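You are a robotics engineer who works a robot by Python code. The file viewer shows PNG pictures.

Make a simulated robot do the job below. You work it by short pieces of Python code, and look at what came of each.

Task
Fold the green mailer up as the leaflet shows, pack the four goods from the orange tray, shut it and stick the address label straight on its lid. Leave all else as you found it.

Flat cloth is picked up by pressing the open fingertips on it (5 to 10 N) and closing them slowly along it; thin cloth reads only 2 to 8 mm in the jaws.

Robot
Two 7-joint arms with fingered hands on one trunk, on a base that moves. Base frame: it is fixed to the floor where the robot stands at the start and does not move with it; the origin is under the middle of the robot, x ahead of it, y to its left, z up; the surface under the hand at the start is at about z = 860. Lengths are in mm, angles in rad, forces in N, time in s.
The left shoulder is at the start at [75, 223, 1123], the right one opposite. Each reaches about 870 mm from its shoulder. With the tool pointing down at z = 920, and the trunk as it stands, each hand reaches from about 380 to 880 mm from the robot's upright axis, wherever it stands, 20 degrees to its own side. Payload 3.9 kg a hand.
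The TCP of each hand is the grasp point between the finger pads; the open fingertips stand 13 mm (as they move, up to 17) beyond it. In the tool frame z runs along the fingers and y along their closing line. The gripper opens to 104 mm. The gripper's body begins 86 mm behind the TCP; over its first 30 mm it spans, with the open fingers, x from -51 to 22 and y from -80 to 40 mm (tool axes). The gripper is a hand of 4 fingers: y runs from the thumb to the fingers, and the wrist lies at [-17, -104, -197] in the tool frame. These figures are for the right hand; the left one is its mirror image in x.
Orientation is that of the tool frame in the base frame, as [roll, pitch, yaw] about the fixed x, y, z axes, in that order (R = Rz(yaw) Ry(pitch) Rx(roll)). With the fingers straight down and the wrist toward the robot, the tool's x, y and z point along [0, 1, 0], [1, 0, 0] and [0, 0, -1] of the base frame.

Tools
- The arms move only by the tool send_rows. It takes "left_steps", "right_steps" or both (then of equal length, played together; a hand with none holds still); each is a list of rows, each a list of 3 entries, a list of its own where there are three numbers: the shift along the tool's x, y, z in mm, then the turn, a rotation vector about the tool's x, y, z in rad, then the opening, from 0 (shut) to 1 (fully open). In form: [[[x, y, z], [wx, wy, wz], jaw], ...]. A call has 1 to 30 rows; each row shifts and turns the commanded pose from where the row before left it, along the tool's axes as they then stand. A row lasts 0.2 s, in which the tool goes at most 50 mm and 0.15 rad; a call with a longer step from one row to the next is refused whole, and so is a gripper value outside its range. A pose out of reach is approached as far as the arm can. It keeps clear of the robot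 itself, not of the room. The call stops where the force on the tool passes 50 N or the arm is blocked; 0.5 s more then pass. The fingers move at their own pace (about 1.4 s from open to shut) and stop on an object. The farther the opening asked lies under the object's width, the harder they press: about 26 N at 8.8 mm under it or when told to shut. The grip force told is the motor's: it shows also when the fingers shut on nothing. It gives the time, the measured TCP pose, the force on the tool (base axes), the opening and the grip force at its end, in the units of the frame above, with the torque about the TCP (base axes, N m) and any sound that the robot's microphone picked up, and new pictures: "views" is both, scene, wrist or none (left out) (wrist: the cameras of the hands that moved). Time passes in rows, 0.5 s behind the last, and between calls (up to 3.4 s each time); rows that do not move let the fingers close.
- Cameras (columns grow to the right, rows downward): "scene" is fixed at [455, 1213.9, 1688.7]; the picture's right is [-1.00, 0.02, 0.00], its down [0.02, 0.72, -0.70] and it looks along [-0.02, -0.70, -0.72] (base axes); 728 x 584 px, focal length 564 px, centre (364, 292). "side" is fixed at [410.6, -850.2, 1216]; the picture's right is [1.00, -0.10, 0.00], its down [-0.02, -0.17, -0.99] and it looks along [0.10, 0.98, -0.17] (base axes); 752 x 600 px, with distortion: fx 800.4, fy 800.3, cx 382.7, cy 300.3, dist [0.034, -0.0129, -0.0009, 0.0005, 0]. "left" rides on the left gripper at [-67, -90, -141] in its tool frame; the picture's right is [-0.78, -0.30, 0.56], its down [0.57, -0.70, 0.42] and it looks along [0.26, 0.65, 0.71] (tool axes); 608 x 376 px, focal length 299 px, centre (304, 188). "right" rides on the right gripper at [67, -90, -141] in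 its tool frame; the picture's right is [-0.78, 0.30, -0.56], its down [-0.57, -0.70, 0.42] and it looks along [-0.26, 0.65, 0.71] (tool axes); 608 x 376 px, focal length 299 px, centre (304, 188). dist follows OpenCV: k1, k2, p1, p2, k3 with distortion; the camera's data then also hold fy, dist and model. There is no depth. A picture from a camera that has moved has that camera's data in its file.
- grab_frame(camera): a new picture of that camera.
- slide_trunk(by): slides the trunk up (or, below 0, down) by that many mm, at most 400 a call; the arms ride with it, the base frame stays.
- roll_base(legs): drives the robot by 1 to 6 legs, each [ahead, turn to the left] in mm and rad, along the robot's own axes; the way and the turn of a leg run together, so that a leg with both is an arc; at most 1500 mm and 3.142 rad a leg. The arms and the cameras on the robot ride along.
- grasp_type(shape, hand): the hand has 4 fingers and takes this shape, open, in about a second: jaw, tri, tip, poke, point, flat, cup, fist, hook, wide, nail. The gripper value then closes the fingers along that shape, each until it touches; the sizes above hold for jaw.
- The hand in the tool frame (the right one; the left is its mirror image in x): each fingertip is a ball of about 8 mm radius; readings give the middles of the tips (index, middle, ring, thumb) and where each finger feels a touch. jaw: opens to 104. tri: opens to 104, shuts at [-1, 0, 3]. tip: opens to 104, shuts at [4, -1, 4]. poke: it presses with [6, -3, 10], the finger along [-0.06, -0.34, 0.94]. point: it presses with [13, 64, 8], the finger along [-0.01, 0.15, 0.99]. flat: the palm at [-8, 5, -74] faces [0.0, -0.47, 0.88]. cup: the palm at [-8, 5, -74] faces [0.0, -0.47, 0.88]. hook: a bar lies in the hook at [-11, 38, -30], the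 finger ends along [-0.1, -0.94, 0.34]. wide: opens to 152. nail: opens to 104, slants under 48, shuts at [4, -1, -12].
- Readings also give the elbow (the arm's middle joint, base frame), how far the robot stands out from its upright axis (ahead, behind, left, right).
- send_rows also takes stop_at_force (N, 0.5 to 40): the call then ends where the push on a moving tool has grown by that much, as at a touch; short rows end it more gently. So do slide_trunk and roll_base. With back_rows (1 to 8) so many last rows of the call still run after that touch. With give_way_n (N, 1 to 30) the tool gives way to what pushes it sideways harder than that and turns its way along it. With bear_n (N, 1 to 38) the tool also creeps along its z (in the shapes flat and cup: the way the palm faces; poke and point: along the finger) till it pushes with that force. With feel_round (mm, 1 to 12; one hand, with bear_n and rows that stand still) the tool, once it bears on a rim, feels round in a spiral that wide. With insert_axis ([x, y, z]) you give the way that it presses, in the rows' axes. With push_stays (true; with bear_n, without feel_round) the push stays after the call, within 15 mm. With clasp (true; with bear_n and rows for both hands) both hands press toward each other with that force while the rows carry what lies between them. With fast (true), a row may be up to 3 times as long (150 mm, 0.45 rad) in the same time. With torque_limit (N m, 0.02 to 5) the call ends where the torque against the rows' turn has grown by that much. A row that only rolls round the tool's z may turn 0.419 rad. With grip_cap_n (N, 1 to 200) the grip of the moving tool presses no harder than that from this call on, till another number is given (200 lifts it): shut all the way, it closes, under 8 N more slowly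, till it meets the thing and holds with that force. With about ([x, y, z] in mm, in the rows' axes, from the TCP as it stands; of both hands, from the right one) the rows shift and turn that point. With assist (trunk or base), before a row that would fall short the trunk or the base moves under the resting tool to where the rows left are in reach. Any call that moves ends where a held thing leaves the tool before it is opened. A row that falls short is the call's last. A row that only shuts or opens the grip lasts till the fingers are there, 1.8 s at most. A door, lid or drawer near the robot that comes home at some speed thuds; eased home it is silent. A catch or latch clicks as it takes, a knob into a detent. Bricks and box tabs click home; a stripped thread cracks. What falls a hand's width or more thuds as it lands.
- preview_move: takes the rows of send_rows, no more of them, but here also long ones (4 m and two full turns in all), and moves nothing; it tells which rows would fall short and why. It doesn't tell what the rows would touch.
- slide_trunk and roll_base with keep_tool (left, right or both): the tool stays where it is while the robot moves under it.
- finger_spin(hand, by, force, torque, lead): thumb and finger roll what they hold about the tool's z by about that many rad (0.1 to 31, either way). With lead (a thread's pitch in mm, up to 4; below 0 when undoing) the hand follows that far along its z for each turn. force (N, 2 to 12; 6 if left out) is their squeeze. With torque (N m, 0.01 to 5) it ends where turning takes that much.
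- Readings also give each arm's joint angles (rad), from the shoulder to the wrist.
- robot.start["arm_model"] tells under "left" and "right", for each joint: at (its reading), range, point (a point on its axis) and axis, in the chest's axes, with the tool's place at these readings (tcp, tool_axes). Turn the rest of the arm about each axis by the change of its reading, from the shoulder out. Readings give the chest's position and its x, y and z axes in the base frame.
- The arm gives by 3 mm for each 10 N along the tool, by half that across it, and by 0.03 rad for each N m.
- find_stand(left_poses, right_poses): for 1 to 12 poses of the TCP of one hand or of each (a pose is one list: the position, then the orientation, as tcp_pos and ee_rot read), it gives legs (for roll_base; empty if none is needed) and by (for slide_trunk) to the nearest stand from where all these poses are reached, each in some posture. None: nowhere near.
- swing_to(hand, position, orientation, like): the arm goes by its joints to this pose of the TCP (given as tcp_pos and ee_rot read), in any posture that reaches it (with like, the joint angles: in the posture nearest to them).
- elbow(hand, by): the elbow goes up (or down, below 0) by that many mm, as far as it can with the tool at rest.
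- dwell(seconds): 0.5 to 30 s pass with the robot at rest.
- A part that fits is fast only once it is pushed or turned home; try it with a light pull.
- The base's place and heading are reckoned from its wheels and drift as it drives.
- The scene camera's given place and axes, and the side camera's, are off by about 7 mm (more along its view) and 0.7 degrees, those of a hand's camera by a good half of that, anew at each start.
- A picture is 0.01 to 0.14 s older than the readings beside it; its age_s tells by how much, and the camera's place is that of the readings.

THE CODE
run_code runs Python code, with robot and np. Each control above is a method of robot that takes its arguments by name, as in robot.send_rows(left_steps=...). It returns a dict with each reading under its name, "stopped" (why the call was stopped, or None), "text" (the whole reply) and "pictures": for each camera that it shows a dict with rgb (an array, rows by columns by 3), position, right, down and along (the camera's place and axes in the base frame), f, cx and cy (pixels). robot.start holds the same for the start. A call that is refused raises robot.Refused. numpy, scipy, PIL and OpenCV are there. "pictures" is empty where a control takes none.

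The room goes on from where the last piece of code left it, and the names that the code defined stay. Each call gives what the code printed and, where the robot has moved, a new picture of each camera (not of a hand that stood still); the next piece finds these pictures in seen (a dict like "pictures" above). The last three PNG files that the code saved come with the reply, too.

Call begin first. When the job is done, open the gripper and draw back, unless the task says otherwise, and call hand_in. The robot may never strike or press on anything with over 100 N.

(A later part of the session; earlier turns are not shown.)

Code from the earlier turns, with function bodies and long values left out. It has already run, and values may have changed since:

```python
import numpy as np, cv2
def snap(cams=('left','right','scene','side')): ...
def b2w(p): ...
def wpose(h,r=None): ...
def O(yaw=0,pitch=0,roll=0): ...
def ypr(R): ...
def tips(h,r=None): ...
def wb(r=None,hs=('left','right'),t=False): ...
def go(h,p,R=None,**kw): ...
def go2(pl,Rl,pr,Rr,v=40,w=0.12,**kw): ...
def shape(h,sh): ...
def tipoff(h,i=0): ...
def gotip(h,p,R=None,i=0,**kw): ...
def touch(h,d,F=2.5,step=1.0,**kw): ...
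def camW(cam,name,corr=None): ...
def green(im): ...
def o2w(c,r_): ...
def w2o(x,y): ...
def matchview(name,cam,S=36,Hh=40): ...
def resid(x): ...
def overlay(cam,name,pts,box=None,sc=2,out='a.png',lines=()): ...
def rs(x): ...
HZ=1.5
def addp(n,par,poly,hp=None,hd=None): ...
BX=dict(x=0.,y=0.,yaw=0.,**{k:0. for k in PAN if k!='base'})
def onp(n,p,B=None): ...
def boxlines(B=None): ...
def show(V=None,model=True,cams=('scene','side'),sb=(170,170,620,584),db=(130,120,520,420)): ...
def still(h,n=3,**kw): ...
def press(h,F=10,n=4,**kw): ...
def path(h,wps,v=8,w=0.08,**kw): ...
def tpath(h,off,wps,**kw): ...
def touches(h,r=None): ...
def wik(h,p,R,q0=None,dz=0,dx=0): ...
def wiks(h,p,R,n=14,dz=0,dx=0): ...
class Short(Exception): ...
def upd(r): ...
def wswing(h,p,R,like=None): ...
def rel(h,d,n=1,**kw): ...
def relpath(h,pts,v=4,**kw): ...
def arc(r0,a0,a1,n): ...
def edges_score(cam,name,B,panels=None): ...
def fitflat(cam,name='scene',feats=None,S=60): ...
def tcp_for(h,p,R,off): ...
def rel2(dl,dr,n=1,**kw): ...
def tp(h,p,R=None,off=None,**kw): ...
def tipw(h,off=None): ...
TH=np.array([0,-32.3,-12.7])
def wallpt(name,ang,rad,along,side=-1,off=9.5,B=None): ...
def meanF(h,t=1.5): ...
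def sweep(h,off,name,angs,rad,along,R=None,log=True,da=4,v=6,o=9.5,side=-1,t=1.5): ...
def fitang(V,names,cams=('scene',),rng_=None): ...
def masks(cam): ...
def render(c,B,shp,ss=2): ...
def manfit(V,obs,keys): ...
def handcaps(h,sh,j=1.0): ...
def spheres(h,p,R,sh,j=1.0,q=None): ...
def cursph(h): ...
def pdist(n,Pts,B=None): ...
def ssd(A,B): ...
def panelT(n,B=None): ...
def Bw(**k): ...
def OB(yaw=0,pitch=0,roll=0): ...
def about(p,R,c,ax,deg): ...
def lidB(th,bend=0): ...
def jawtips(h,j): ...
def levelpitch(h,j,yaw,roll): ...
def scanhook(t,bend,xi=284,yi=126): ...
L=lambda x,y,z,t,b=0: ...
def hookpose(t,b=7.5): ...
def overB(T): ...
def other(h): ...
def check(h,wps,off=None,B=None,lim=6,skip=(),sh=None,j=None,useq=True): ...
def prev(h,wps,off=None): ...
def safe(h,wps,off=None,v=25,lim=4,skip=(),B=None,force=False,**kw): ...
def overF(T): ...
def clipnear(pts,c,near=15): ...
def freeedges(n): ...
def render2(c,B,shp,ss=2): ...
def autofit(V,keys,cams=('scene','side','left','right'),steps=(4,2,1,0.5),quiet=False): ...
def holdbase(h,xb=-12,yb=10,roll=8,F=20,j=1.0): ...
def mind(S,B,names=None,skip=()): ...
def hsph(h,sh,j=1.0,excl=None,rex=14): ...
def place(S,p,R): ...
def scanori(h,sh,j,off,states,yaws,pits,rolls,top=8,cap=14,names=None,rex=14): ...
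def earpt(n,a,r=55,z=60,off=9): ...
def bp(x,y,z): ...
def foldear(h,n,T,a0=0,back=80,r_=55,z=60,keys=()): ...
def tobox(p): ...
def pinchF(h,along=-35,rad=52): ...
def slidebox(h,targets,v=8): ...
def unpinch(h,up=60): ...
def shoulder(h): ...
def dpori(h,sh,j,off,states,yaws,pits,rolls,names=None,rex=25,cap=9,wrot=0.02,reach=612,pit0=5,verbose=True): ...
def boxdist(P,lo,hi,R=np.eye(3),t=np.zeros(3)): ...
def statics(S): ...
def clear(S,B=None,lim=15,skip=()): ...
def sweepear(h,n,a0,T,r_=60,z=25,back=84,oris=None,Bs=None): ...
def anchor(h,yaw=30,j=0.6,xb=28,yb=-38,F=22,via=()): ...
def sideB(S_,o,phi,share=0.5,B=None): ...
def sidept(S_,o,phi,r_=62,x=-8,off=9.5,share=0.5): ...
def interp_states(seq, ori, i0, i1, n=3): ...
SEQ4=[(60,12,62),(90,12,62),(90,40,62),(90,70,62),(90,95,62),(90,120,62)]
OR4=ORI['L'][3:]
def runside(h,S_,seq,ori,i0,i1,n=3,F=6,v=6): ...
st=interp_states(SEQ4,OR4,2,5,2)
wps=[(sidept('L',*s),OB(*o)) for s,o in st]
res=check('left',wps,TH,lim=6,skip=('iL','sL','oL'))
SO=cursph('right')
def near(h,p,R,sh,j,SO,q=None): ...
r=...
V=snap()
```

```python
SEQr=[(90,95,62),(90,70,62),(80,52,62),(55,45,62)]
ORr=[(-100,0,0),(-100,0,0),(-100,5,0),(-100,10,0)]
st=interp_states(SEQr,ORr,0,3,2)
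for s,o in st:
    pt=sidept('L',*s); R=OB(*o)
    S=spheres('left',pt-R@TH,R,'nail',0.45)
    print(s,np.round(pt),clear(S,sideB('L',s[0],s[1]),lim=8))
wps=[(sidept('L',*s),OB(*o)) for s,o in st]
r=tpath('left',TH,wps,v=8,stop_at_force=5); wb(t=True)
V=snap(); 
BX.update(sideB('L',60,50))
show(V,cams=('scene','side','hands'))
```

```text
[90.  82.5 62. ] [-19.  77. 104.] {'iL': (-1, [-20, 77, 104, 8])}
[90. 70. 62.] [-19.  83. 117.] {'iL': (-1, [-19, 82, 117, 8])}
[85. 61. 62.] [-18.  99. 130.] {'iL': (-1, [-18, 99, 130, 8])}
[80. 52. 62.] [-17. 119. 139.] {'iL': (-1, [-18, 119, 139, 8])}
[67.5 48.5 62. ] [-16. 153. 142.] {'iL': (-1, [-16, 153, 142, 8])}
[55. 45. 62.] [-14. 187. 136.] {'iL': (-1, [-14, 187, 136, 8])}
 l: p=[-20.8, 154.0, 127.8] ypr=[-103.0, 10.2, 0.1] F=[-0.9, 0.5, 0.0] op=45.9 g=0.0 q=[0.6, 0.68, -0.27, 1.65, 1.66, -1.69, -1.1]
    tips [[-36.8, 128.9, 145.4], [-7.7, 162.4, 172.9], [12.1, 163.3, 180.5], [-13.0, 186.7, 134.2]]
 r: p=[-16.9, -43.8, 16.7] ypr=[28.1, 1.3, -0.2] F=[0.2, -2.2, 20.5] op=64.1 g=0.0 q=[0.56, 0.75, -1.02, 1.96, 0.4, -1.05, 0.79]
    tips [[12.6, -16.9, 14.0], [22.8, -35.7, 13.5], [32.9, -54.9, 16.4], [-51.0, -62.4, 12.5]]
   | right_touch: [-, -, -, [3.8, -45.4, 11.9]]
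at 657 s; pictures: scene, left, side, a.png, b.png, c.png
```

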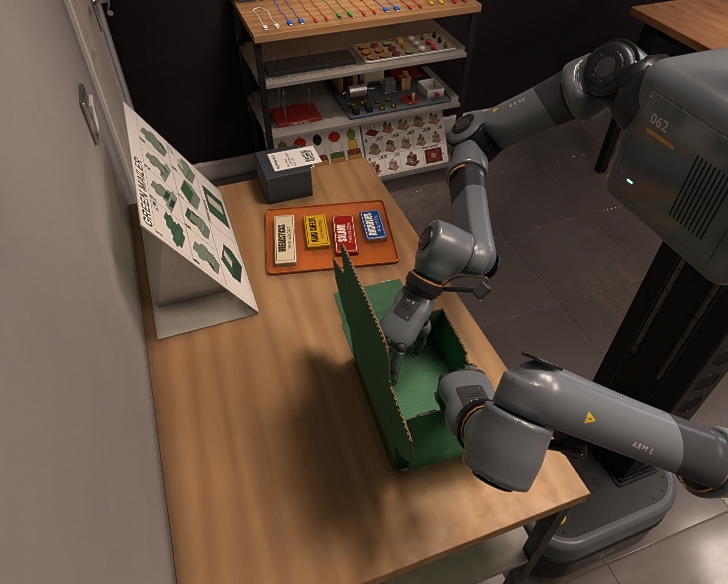

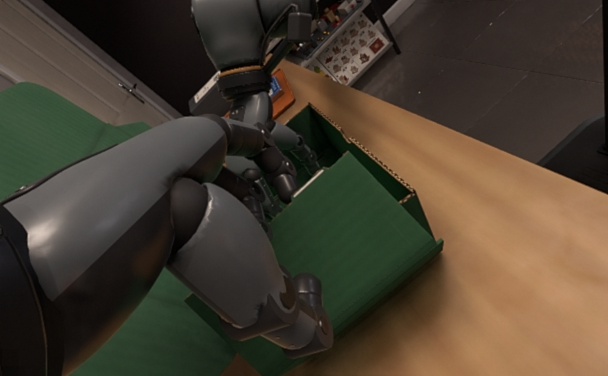

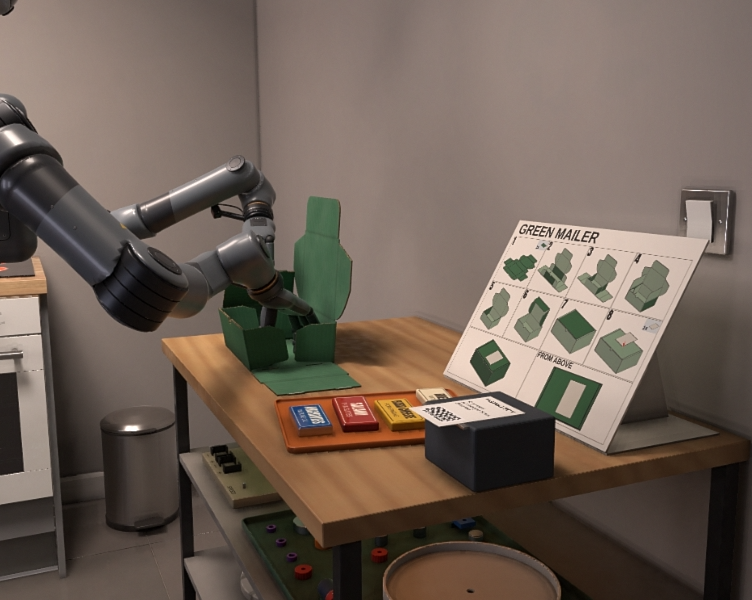

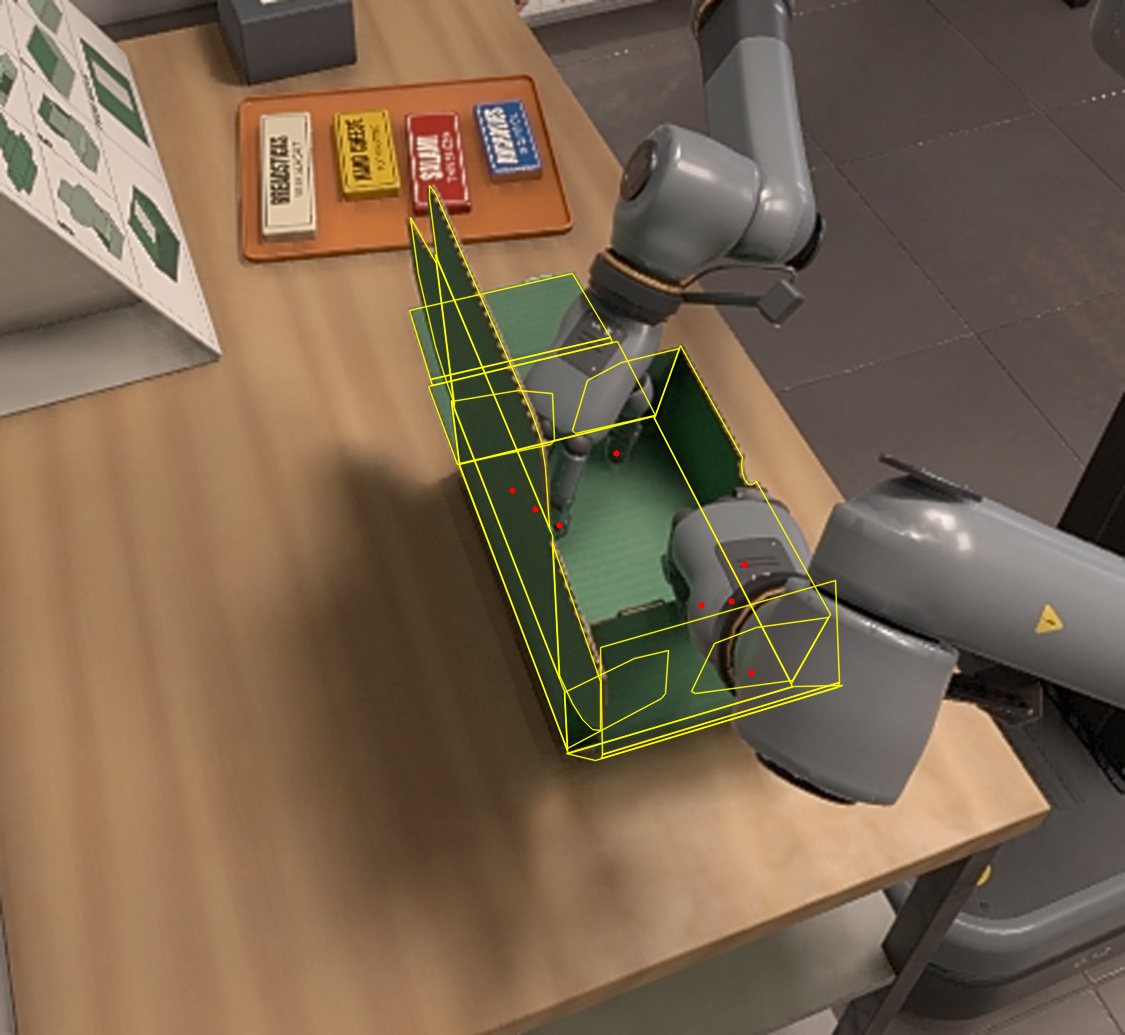

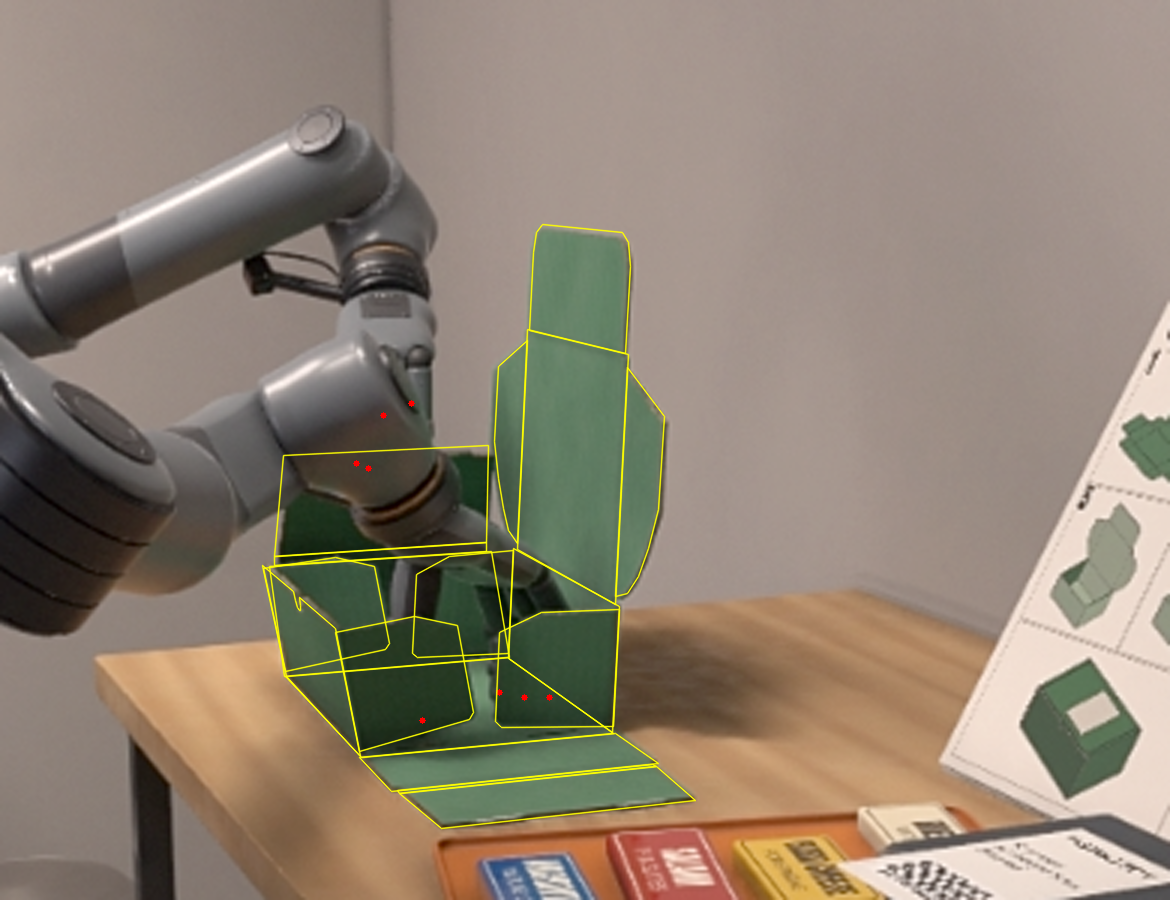

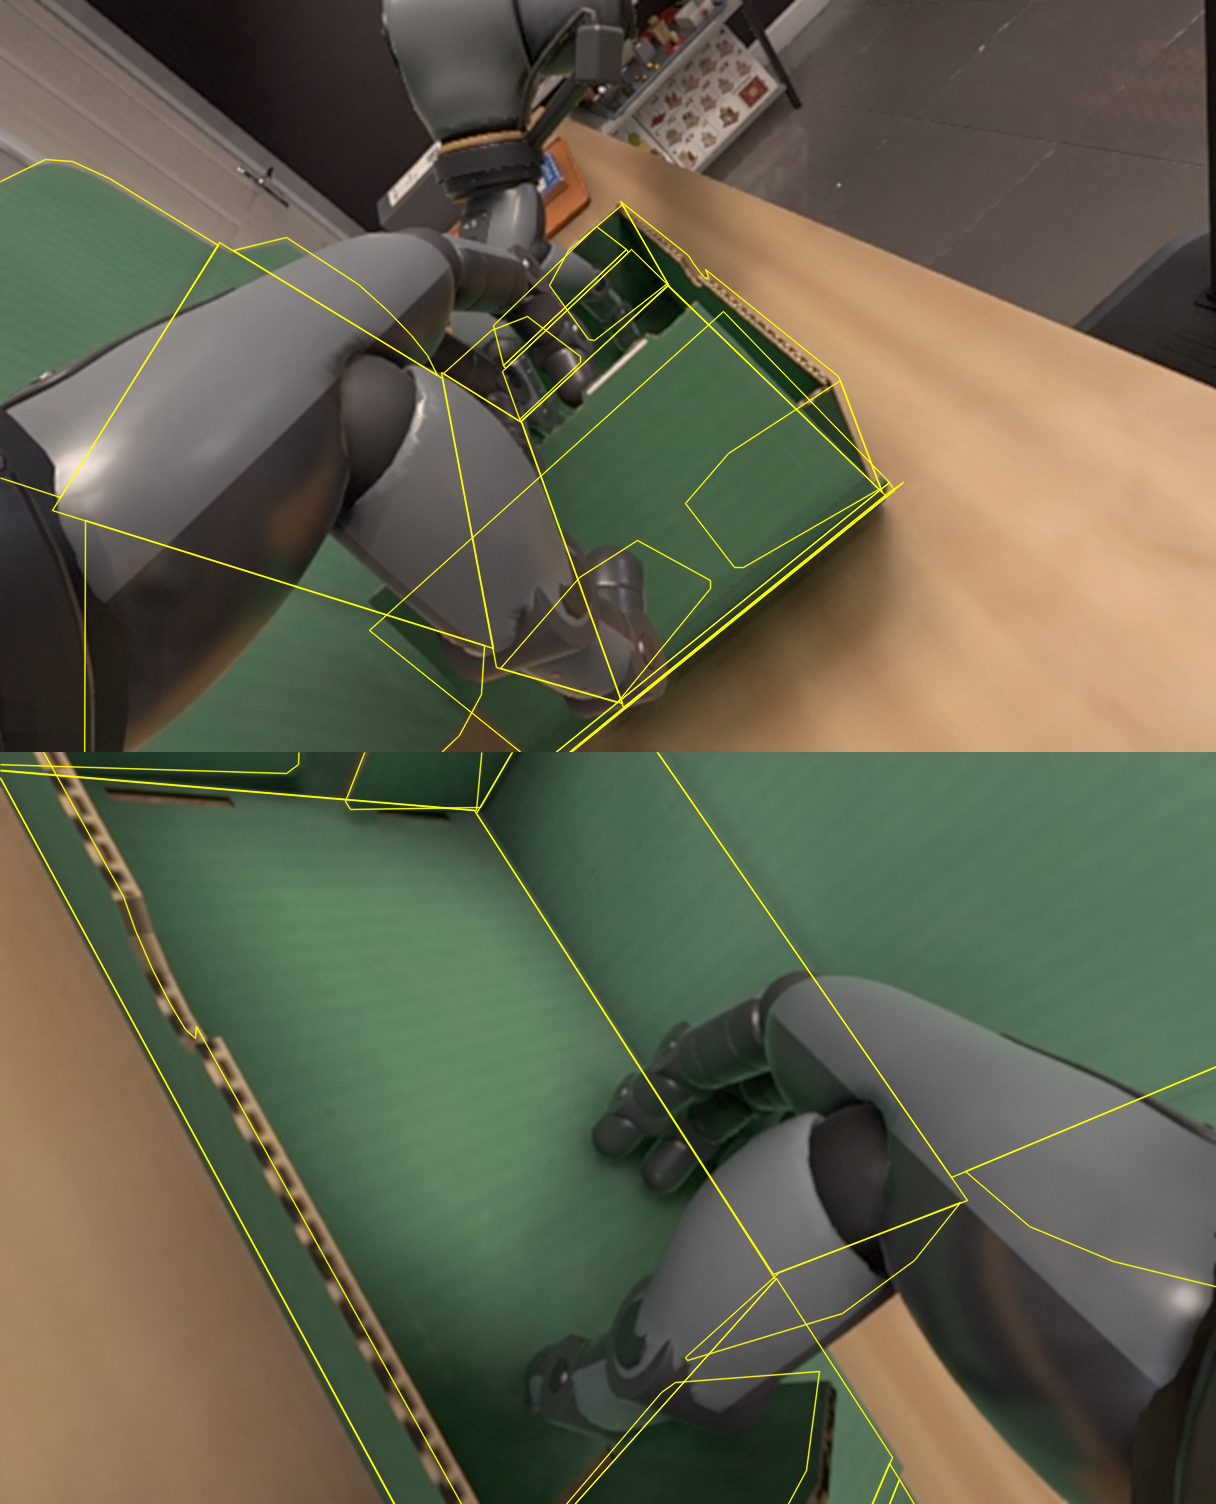

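```python
r=rel('left',[0,10,55],n=3,stop_at_force=4)
r=shape('left','jaw'); wb(t=True)
V=snap()
BX.update(sideB('L',62,60))
autofit(V,['oL','sL','iL','F'],steps=(4,2,1))
print(BX)
for j in (1,0.8,0.6,0.4,0.2,0.1,0): print(j,np.round(jawtips('left',j),1).tolist())
show(V,cams=('scene','hands'))
```

```text
l: p=[-21.2, 161.7, 183.5] ypr=[-103.0, 10.2, 0.1] F=[-0.0, 0.2, -0.3] op=94.1 g=0.0 q=[0.66, 0.72, -0.21, 1.68, 1.74, -1.76, -1.01]
    tips [[-46.4, 108.1, 190.8], [-22.3, 106.9, 189.0], [0.1, 104.2, 190.1], [-8.5, 218.2, 170.9]]
 r: p=[-17.0, -43.7, 16.7] ypr=[28.1, 1.3, -0.2] F=[1.4, -1.9, 21.1] op=63.9 g=0.2 q=[0.56, 0.75, -1.02, 1.96, 0.4, -1.05, 0.79]
    tips [[12.4, -16.8, 14.0], [22.6, -35.7, 13.5], [32.7, -54.8, 16.4], [-51.2, -62.3, 12.5]]
   | right_touch: [-, -, -, [4.1, -45.0, 12.1]]
{'oL': 64.0, 'sL': 41.0, 'iL': 42.0, 'F': 80.7} -56836
{'x': -14, 'y': 22, 'yaw': -2.675, 'F': 80.7, 'B': 86, 'lid': 0, 'tuck': 0.0, 'eFL': 94.5, 'eBL': 99.9, 'dL': 0, 'oL': 64, 'sL': 41.0, 'iL': 42.0, 'eFR': 95.5, 'eBR': 95.1, 'dR': 0, 'oR': 0.0, 'sR': 0.0, 'iR': 0.0, 'tilt': 0}
1 [[-12.0, 59.5, 3.5], [0.0, -60.0, 1.0]]
0.8 [[-11.0, 49.2, 3.5], [0.0, -49.6, 1.4]]
0.6 [[-10.0, 38.9, 3.5], [0.0, -39.2, 1.8]]
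0.4 [[-9.0, 28.6, 3.5], [0.0, -28.8, 2.2]]
0.2 [[-8.0, 18.3, 3.5], [0.0, -18.4, 2.6]]
0.1 [[-7.5, 13.2, 3.5], [0.0, -13.2, 2.8]]
0 [[-7.0, 8.0, 3.5], [0.0, -8.0, 3.0]]
at 661 s; pictures: scene, left, side, a.png, c.png
```

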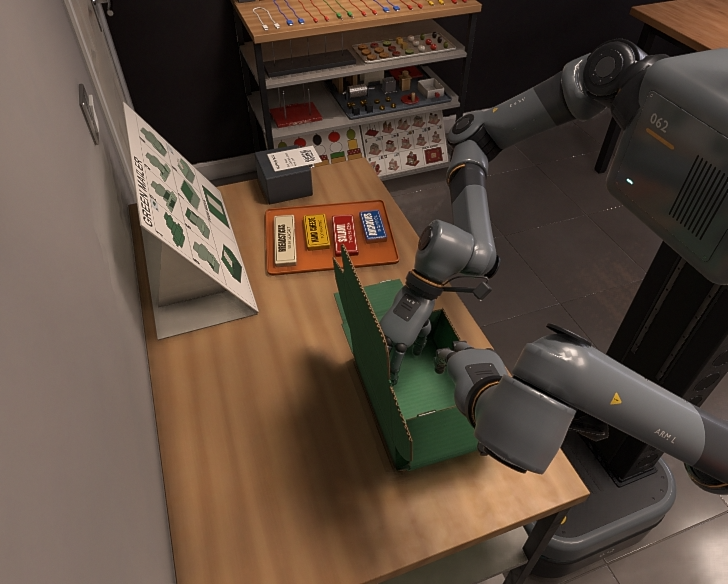

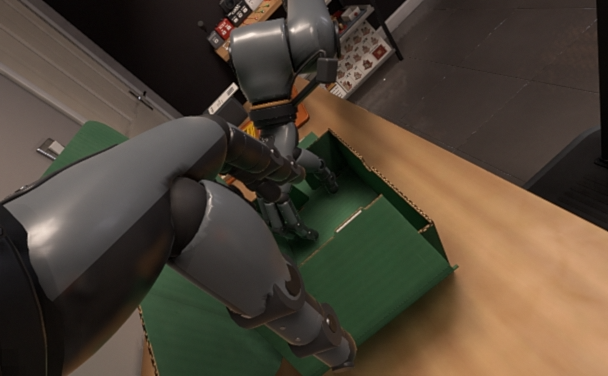

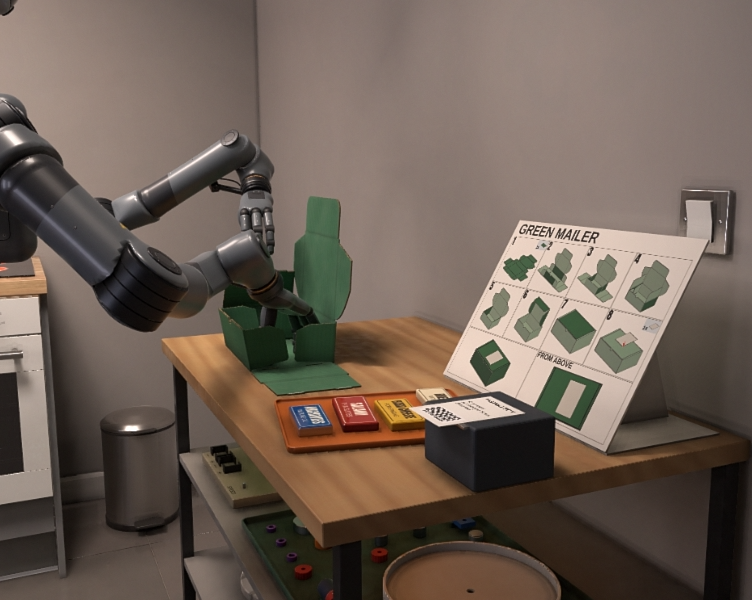

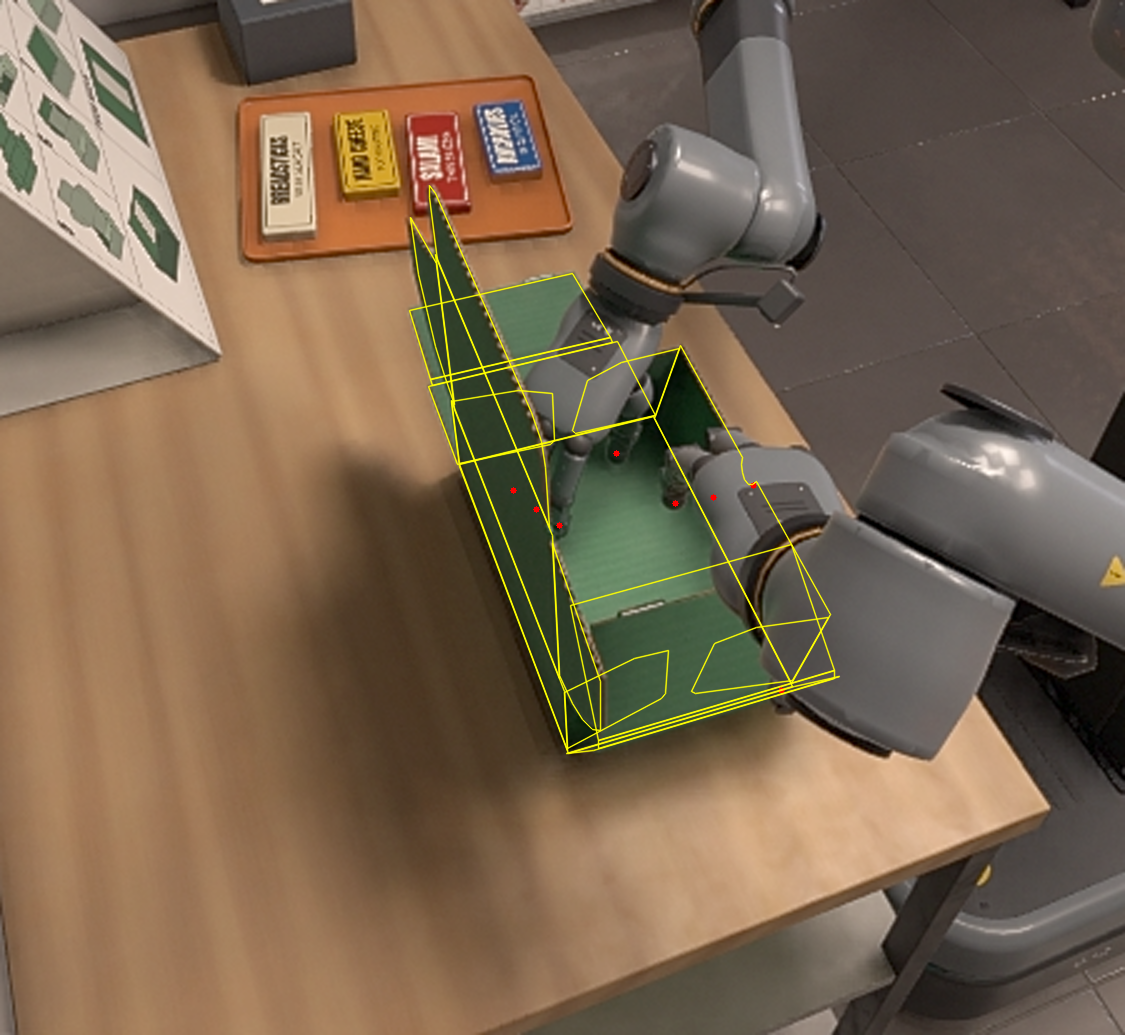

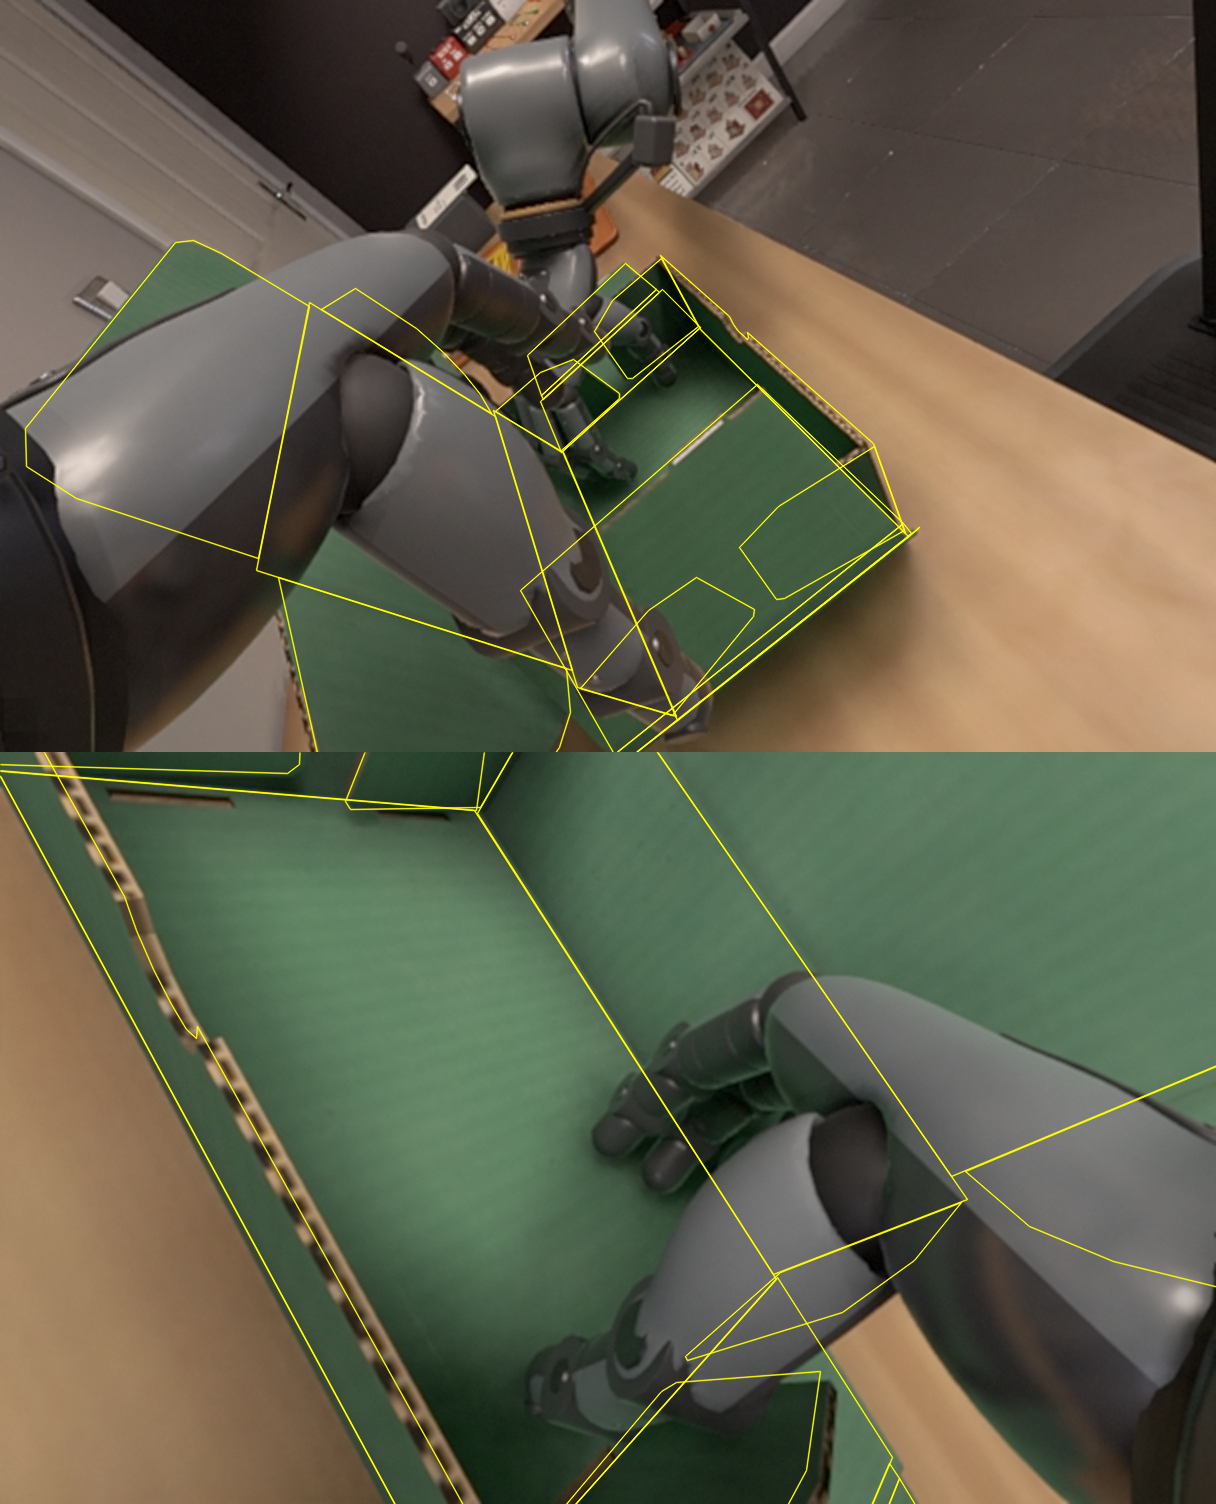

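```python
BX.update(sideB('L',60,62))
def pinchpose(h,S_,o,phi,r_=55,zt=55,j=None,pitch=None,xc=-5,gap=0.0,tgap=0.0,yawd=0):
    g=1 if S_=='L' else -1
    B=sideB(S_,o,phi)
    Pf=sidept(S_,o,phi,r_,xc,9.5+gap)
    if j is None:
        Pt=onp('o'+S_,[xc,g*(119+zt),HZ-9.5-tgap],B)
        d=np.linalg.norm(Pf-Pt)
        j=float(np.clip((d-16)/103.5,0,1))
        f,t=jawtips(h,j)
        dz=Pf[2]-Pt[2]; dy=np.hypot(*(Pf-Pt)[:2])
        pitch=np.degrees(np.arctan2(dz,dy))+np.degrees(np.arctan2(f[2]-t[2],f[1]-t[1]))
    f,t=jawtips(h,j); f=np.array(f).copy(); f[0]=0
    R=OB(-90*g+yawd,pitch,0)
    return Pf-R@f,R,j,pitch,B
PS=[dict(o=60,phi=62,j=0.75,pitch=25,gap=20),dict(o=60,phi=62,j=0.75,pitch=25),dict(o=75,phi=66,j=0.75,pitch=25),dict(o=90,phi=72,j=0.75,pitch=25),
    dict(o=90,phi=90,zt=60,tgap=1),dict(o=90,phi=105,zt=55),dict(o=90,phi=120,zt=48),dict(o=90,phi=135,zt=40),dict(o=90,phi=150,zt=35),dict(o=90,phi=165,zt=30),dict(o=90,phi=180,zt=27)]
SO=cursph('right')
for ps in PS:
    p,R,j,pit,B=pinchpose('left','L',**ps)
    S=spheres('left',p,R,'jaw',j)
    print(ps,np.round(p),round(j,2),round(pit,1),clear(S,B,lim=6),near('left',p,R,'jaw',j,SO)[0], 'reach',round(np.linalg.norm(p+R@np.array([17,-104,-197])-shoulder('left'))))
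```

```text
{'o': 60, 'phi': 62, 'j': 0.75, 'pitch': 25, 'gap': 20} [-10. 221. 123.] 0.75 25 {} 182.5 reach 545
{'o': 60, 'phi': 62, 'j': 0.75, 'pitch': 25} [-11. 204. 112.] 0.75 25 {'iL': (0, [-23, 160, 129, 8])} 164.0 reach 541
{'o': 75, 'phi': 66, 'j': 0.75, 'pitch': 25} [-12. 167. 110.] 0.75 25 {'iL': (0, [-25, 124, 127, 8])} 127.4 reach 530
{'o': 90, 'phi': 72, 'j': 0.75, 'pitch': 25} [-14. 132.  96.] 0.75 25 {'iL': (1, [18, 86, 113, 8])} 90.7 reach 525
{'o': 90, 'phi': 90, 'zt': 60, 'tgap': 1} [-15. 118.  81.] 0.6 27.2 {'oL': (1, [-13, 152, 61, 8]), 'sL': (5, [-13, 157, 79, 10]), 'iL': (0, [-26, 82, 96, 8])} 80.9 reach 530
{'o': 90, 'phi': 105, 'zt': 55} [-15. 116.  71.] 0.56 20.0 {'oL': (0, [-13, 151, 56, 8]), 'sL': (4, [-13, 156, 80, 10]), 'iL': (0, [-26, 81, 81, 8])} 76.0 reach 523
{'o': 90, 'phi': 120, 'zt': 48} [-15. 117.  60.] 0.52 14.6 {'oL': (0, [-13, 151, 49, 8]), 'sL': (5, [-13, 156, 78, 10]), 'iL': (0, [-26, 84, 66, 8])} 73.2 reach 519
{'o': 90, 'phi': 135, 'zt': 40} [-14. 120.  49.] 0.44 10.9 {'oL': (0, [-13, 151, 41, 8]), 'iL': (0, [-25, 90, 52, 8])} 75.1 reach 519
{'o': 90, 'phi': 150, 'zt': 35} [-14. 125.  41.] 0.34 5.5 {'oL': (0, [-13, 151, 36, 8]), 'sL': (6, [-13, 161, 86, 14]), 'iL': (0, [-4, 99, 41, 8])} 77.0 reach 516
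{'o': 90, 'phi': 165, 'zt': 30} [-14. 131.  35.] 0.23 1.6 {'eBL': (5, [-4, 111, 32, 8]), 'oL': (0, [-13, 151, 31, 8]), 'iL': (-1, [-23, 112, 32, 8])} 81.3 reach 515
{'o': 90, 'phi': 180, 'zt': 27} [-14. 138.  31.] 0.09 -3.0 {'eFL': (-2, [-22, 126, 27, 8]), 'eBL': (-6, [-3, 125, 27, 8]), 'oL': (0, [-13, 151, 29, 8]), 'iL': (-1, [-22, 126, 27, 8])} 88.3 reach 513
at 661 s; pictures: none, as the robot has not moved
```

```python
def pinchwps(h,S_,PS,n=2):
    P=[pinchpose(h,S_,**ps) for ps in PS]
    out=[]
    g=1 if S_=='L' else -1
    for a,b in zip(P[:-1],P[1:]):
        m=max(1,int(np.ceil(np.linalg.norm(b[0]-a[0])/6)))
        if abs(b[2]-a[2])>0.001: m=max(1,min(m+1,int(abs(b[2]-a[2])/0.032)))
        for k in range(1,m+1):
            t=k/m
            out.append((a[0]*(1-t)+b[0]*t, OB(-90*g,a[3]*(1-t)+b[3]*t,0), a[2]*(1-t)+b[2]*t))
    return out
def sounds(r):
    return [l for l in r['text'].split('\n') if any(w in l.lower() for w in ('sound','click','heard','thud','crack'))]
p,R,j,pit,B=pinchpose('left','L',**PS[0])
r=safe('left',[(p+np.array([0,0,45.]),R,j),(p,R,j)],v=15)
wb()
w_=pinchwps('left','L',PS[:5])
print(len(w_))
r=path('left',w_,v=20,w=0.14,stop_at_force=5); print(r['stopped'],sounds(r))
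still('left',3); wb(t=True)
BX.update(sideB('L',90,90))
V=snap(); show(V,cams=('scene','hands'))
```

```text
check left: other arm 138, ik 0.001, margin 0.26, q_end [0.48, 0.7, -0.05, 1.5, 1.82, -1.67, -1.21] {}
 l: p=[-9.0, 222.3, 124.1] ypr=[-92.8, 25.0, 0.2] F=[-1.2, -0.1, -0.3] op=80.2 g=0.0 q=[0.48, 0.7, -0.04, 1.49, 1.81, -1.68, -1.21]
 r: p=[-17.1, -43.6, 16.6] ypr=[28.1, 1.3, -0.2] F=[0.1, -0.6, 21.5] op=63.4 g=0.1 q=[0.56, 0.75, -1.02, 1.96, 0.4, -1.05, 0.79]
   | right_touch: [-, -, -, [3.8, -45.7, 12.4]]
22
stopped in row 22 (left hand): the force on the tool changed by as much as was asked; the commanded pose now lies on the row's line, as far along as the tool got []
 l: p=[-14.5, 123.2, 87.1] ypr=[-92.5, 26.6, 0.1] F=[1.1, -0.2, 2.2] op=61.1 g=0.0 q=[0.44, 0.57, -0.19, 1.59, 1.72, -1.5, -1.16]
    tips [[-24.9, 87.5, 101.1], [-6.1, 86.4, 101.5], [17.4, 86.5, 103.5], [-13.2, 158.1, 66.5]]
 r: p=[-17.2, -43.9, 16.3] ypr=[28.1, 1.3, -0.2] F=[0.0, -1.9, 21.1] op=61.7 g=0.1 q=[0.56, 0.75, -1.02, 1.96, 0.4, -1.05, 0.79]
    tips [[12.3, -17.0, 13.6], [22.4, -35.8, 13.1], [32.6, -55.0, 16.0], [-51.4, -62.5, 12.1]]
   | left_mean force: [0.47, 0.17, 1.07]
   | left_touch: [-, [11.0, 38.4, 13.0], -, -]
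   | right_mean force: [0.77, -1.84, 20.55]
   | right_touch: [-, -, -, [4.4, -45.2, 12.1]]
at 669 s; pictures: scene, left, side, a.png, c.png
```

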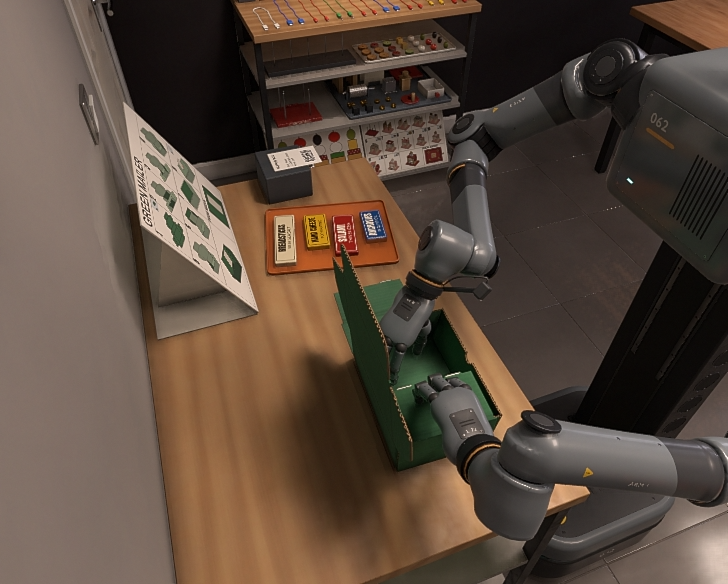

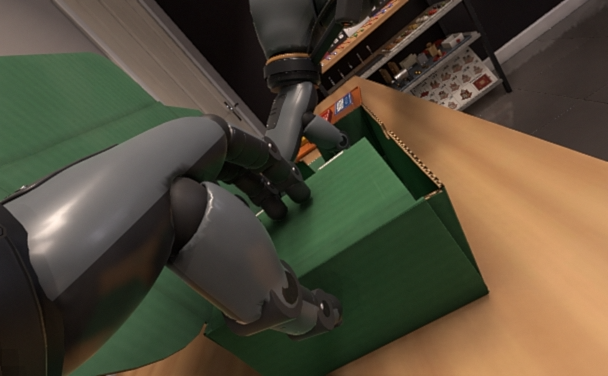

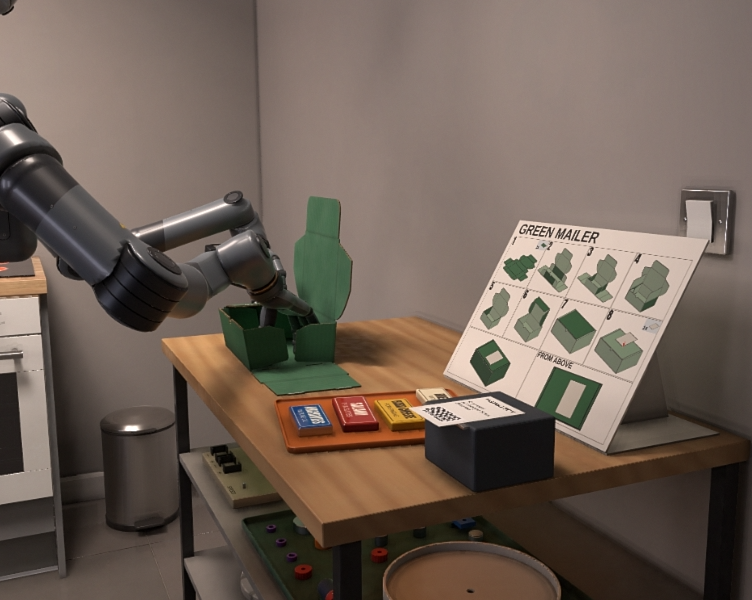

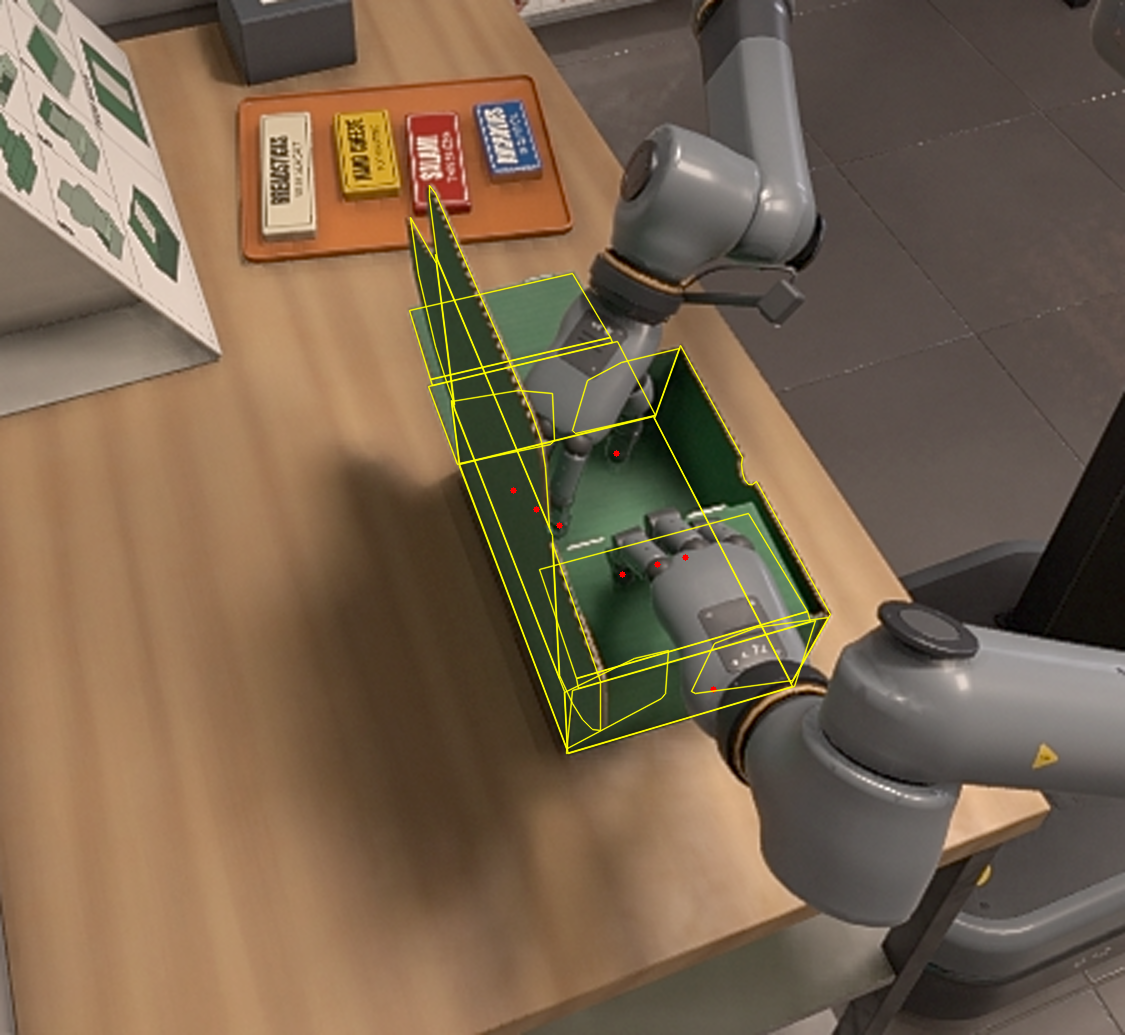

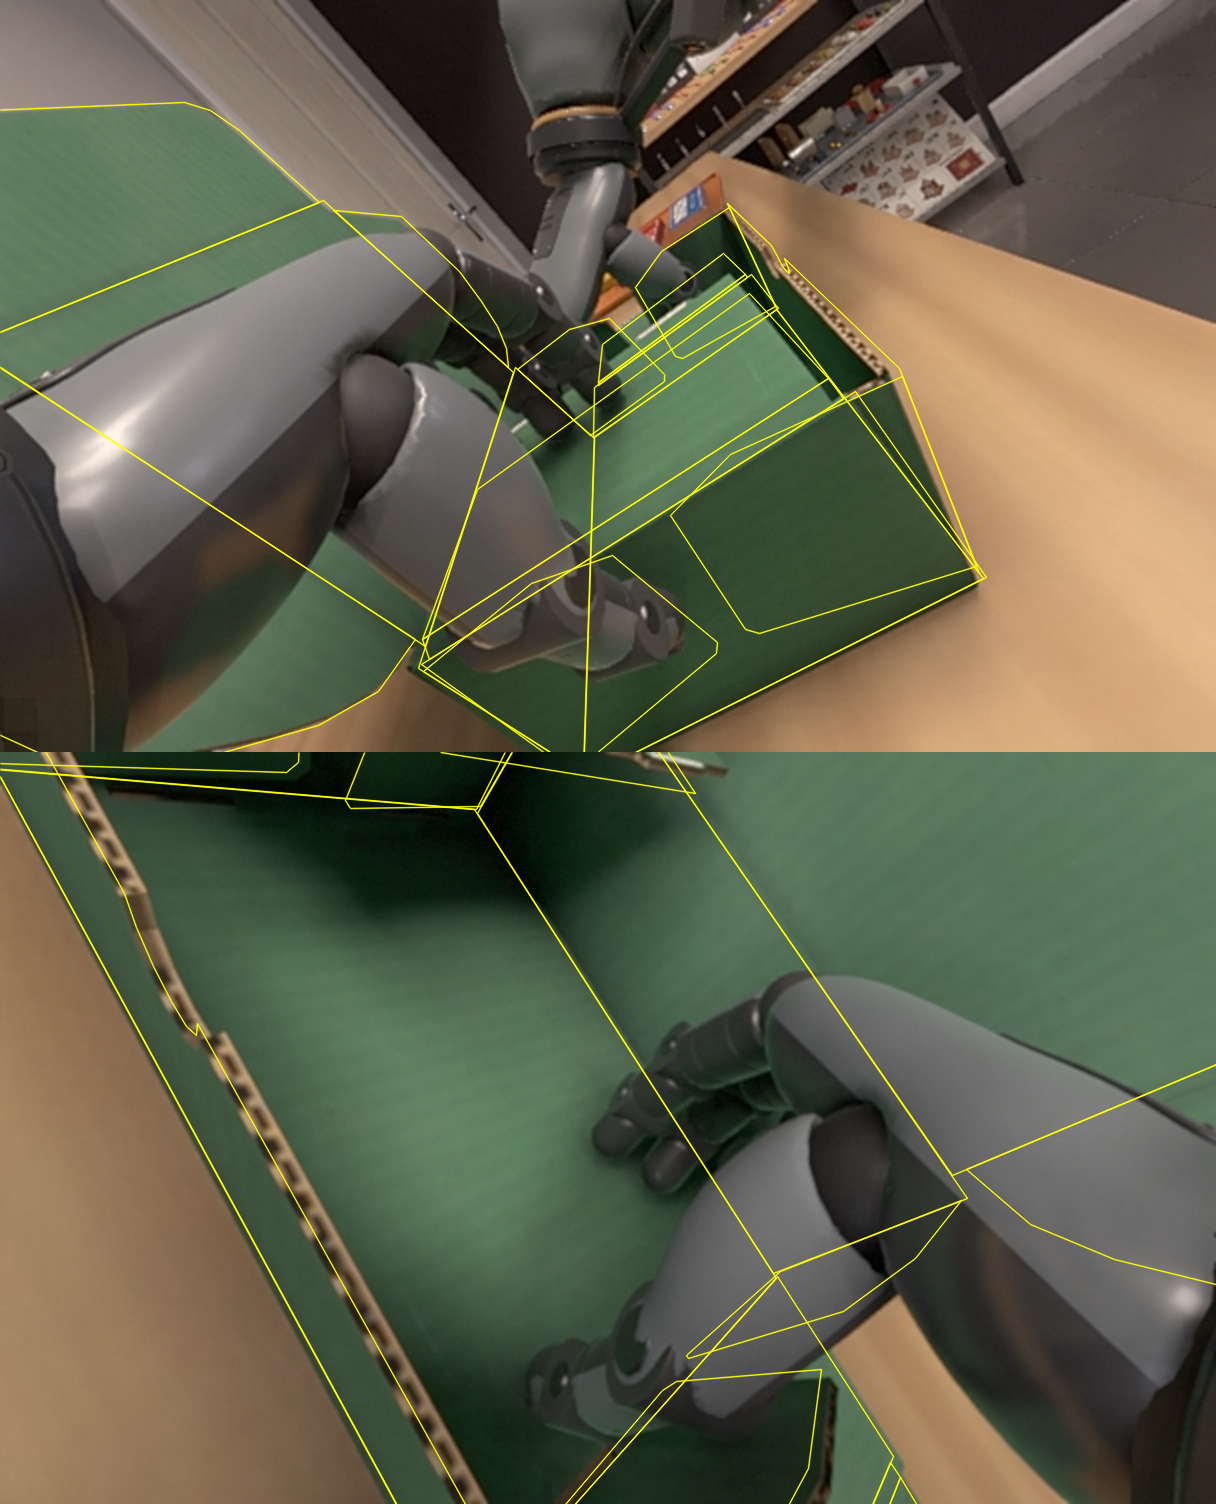

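```python
p,R,j,pit,B=pinchpose('left','L',**PS[4])
w_=[(p,R,j)]+pinchwps('left','L',PS[4:8])
r=path('left',w_,v=20,w=0.14,stop_at_force=8); print(r['stopped'],sounds(r))
still('left',3); wb(t=True)
BX.update(sideB('L',90,135))
V=snap(); show(V,cams=('scene','hands'))
```

```text
None []
 l: p=[-15.3, 120.0, 49.7] ypr=[-92.7, 10.7, -0.1] F=[0.1, -0.9, 1.7] op=44.5 g=0.6 q=[0.49, 0.6, -0.35, 1.64, 1.49, -1.47, -1.06]
    tips [[-25.7, 90.8, 51.2], [-5.7, 87.9, 51.6], [14.9, 90.7, 54.4], [-13.8, 149.0, 42.3]]
 r: p=[-16.9, -43.4, 16.5] ypr=[28.1, 1.3, -0.2] F=[1.0, -1.6, 23.5] op=63.7 g=0.1 q=[0.56, 0.75, -1.02, 1.96, 0.4, -1.05, 0.79]
    tips [[12.6, -16.4, 13.8], [22.7, -35.3, 13.3], [32.9, -54.4, 16.2], [-51.1, -62.0, 12.3]]
   | left_mean force: [-0.57, -0.16, 2.94]
   | left_touch: [[-9.6, 23.9, 6.7], -, -, [-0.5, -20.6, 4.2]]
   | right_mean force: [1.08, -1.27, 22.63]
   | right_touch: [-, -, -, [4.2, -44.0, 11.8]]
at 672 s; pictures: scene, left, side, a.png, c.png
```

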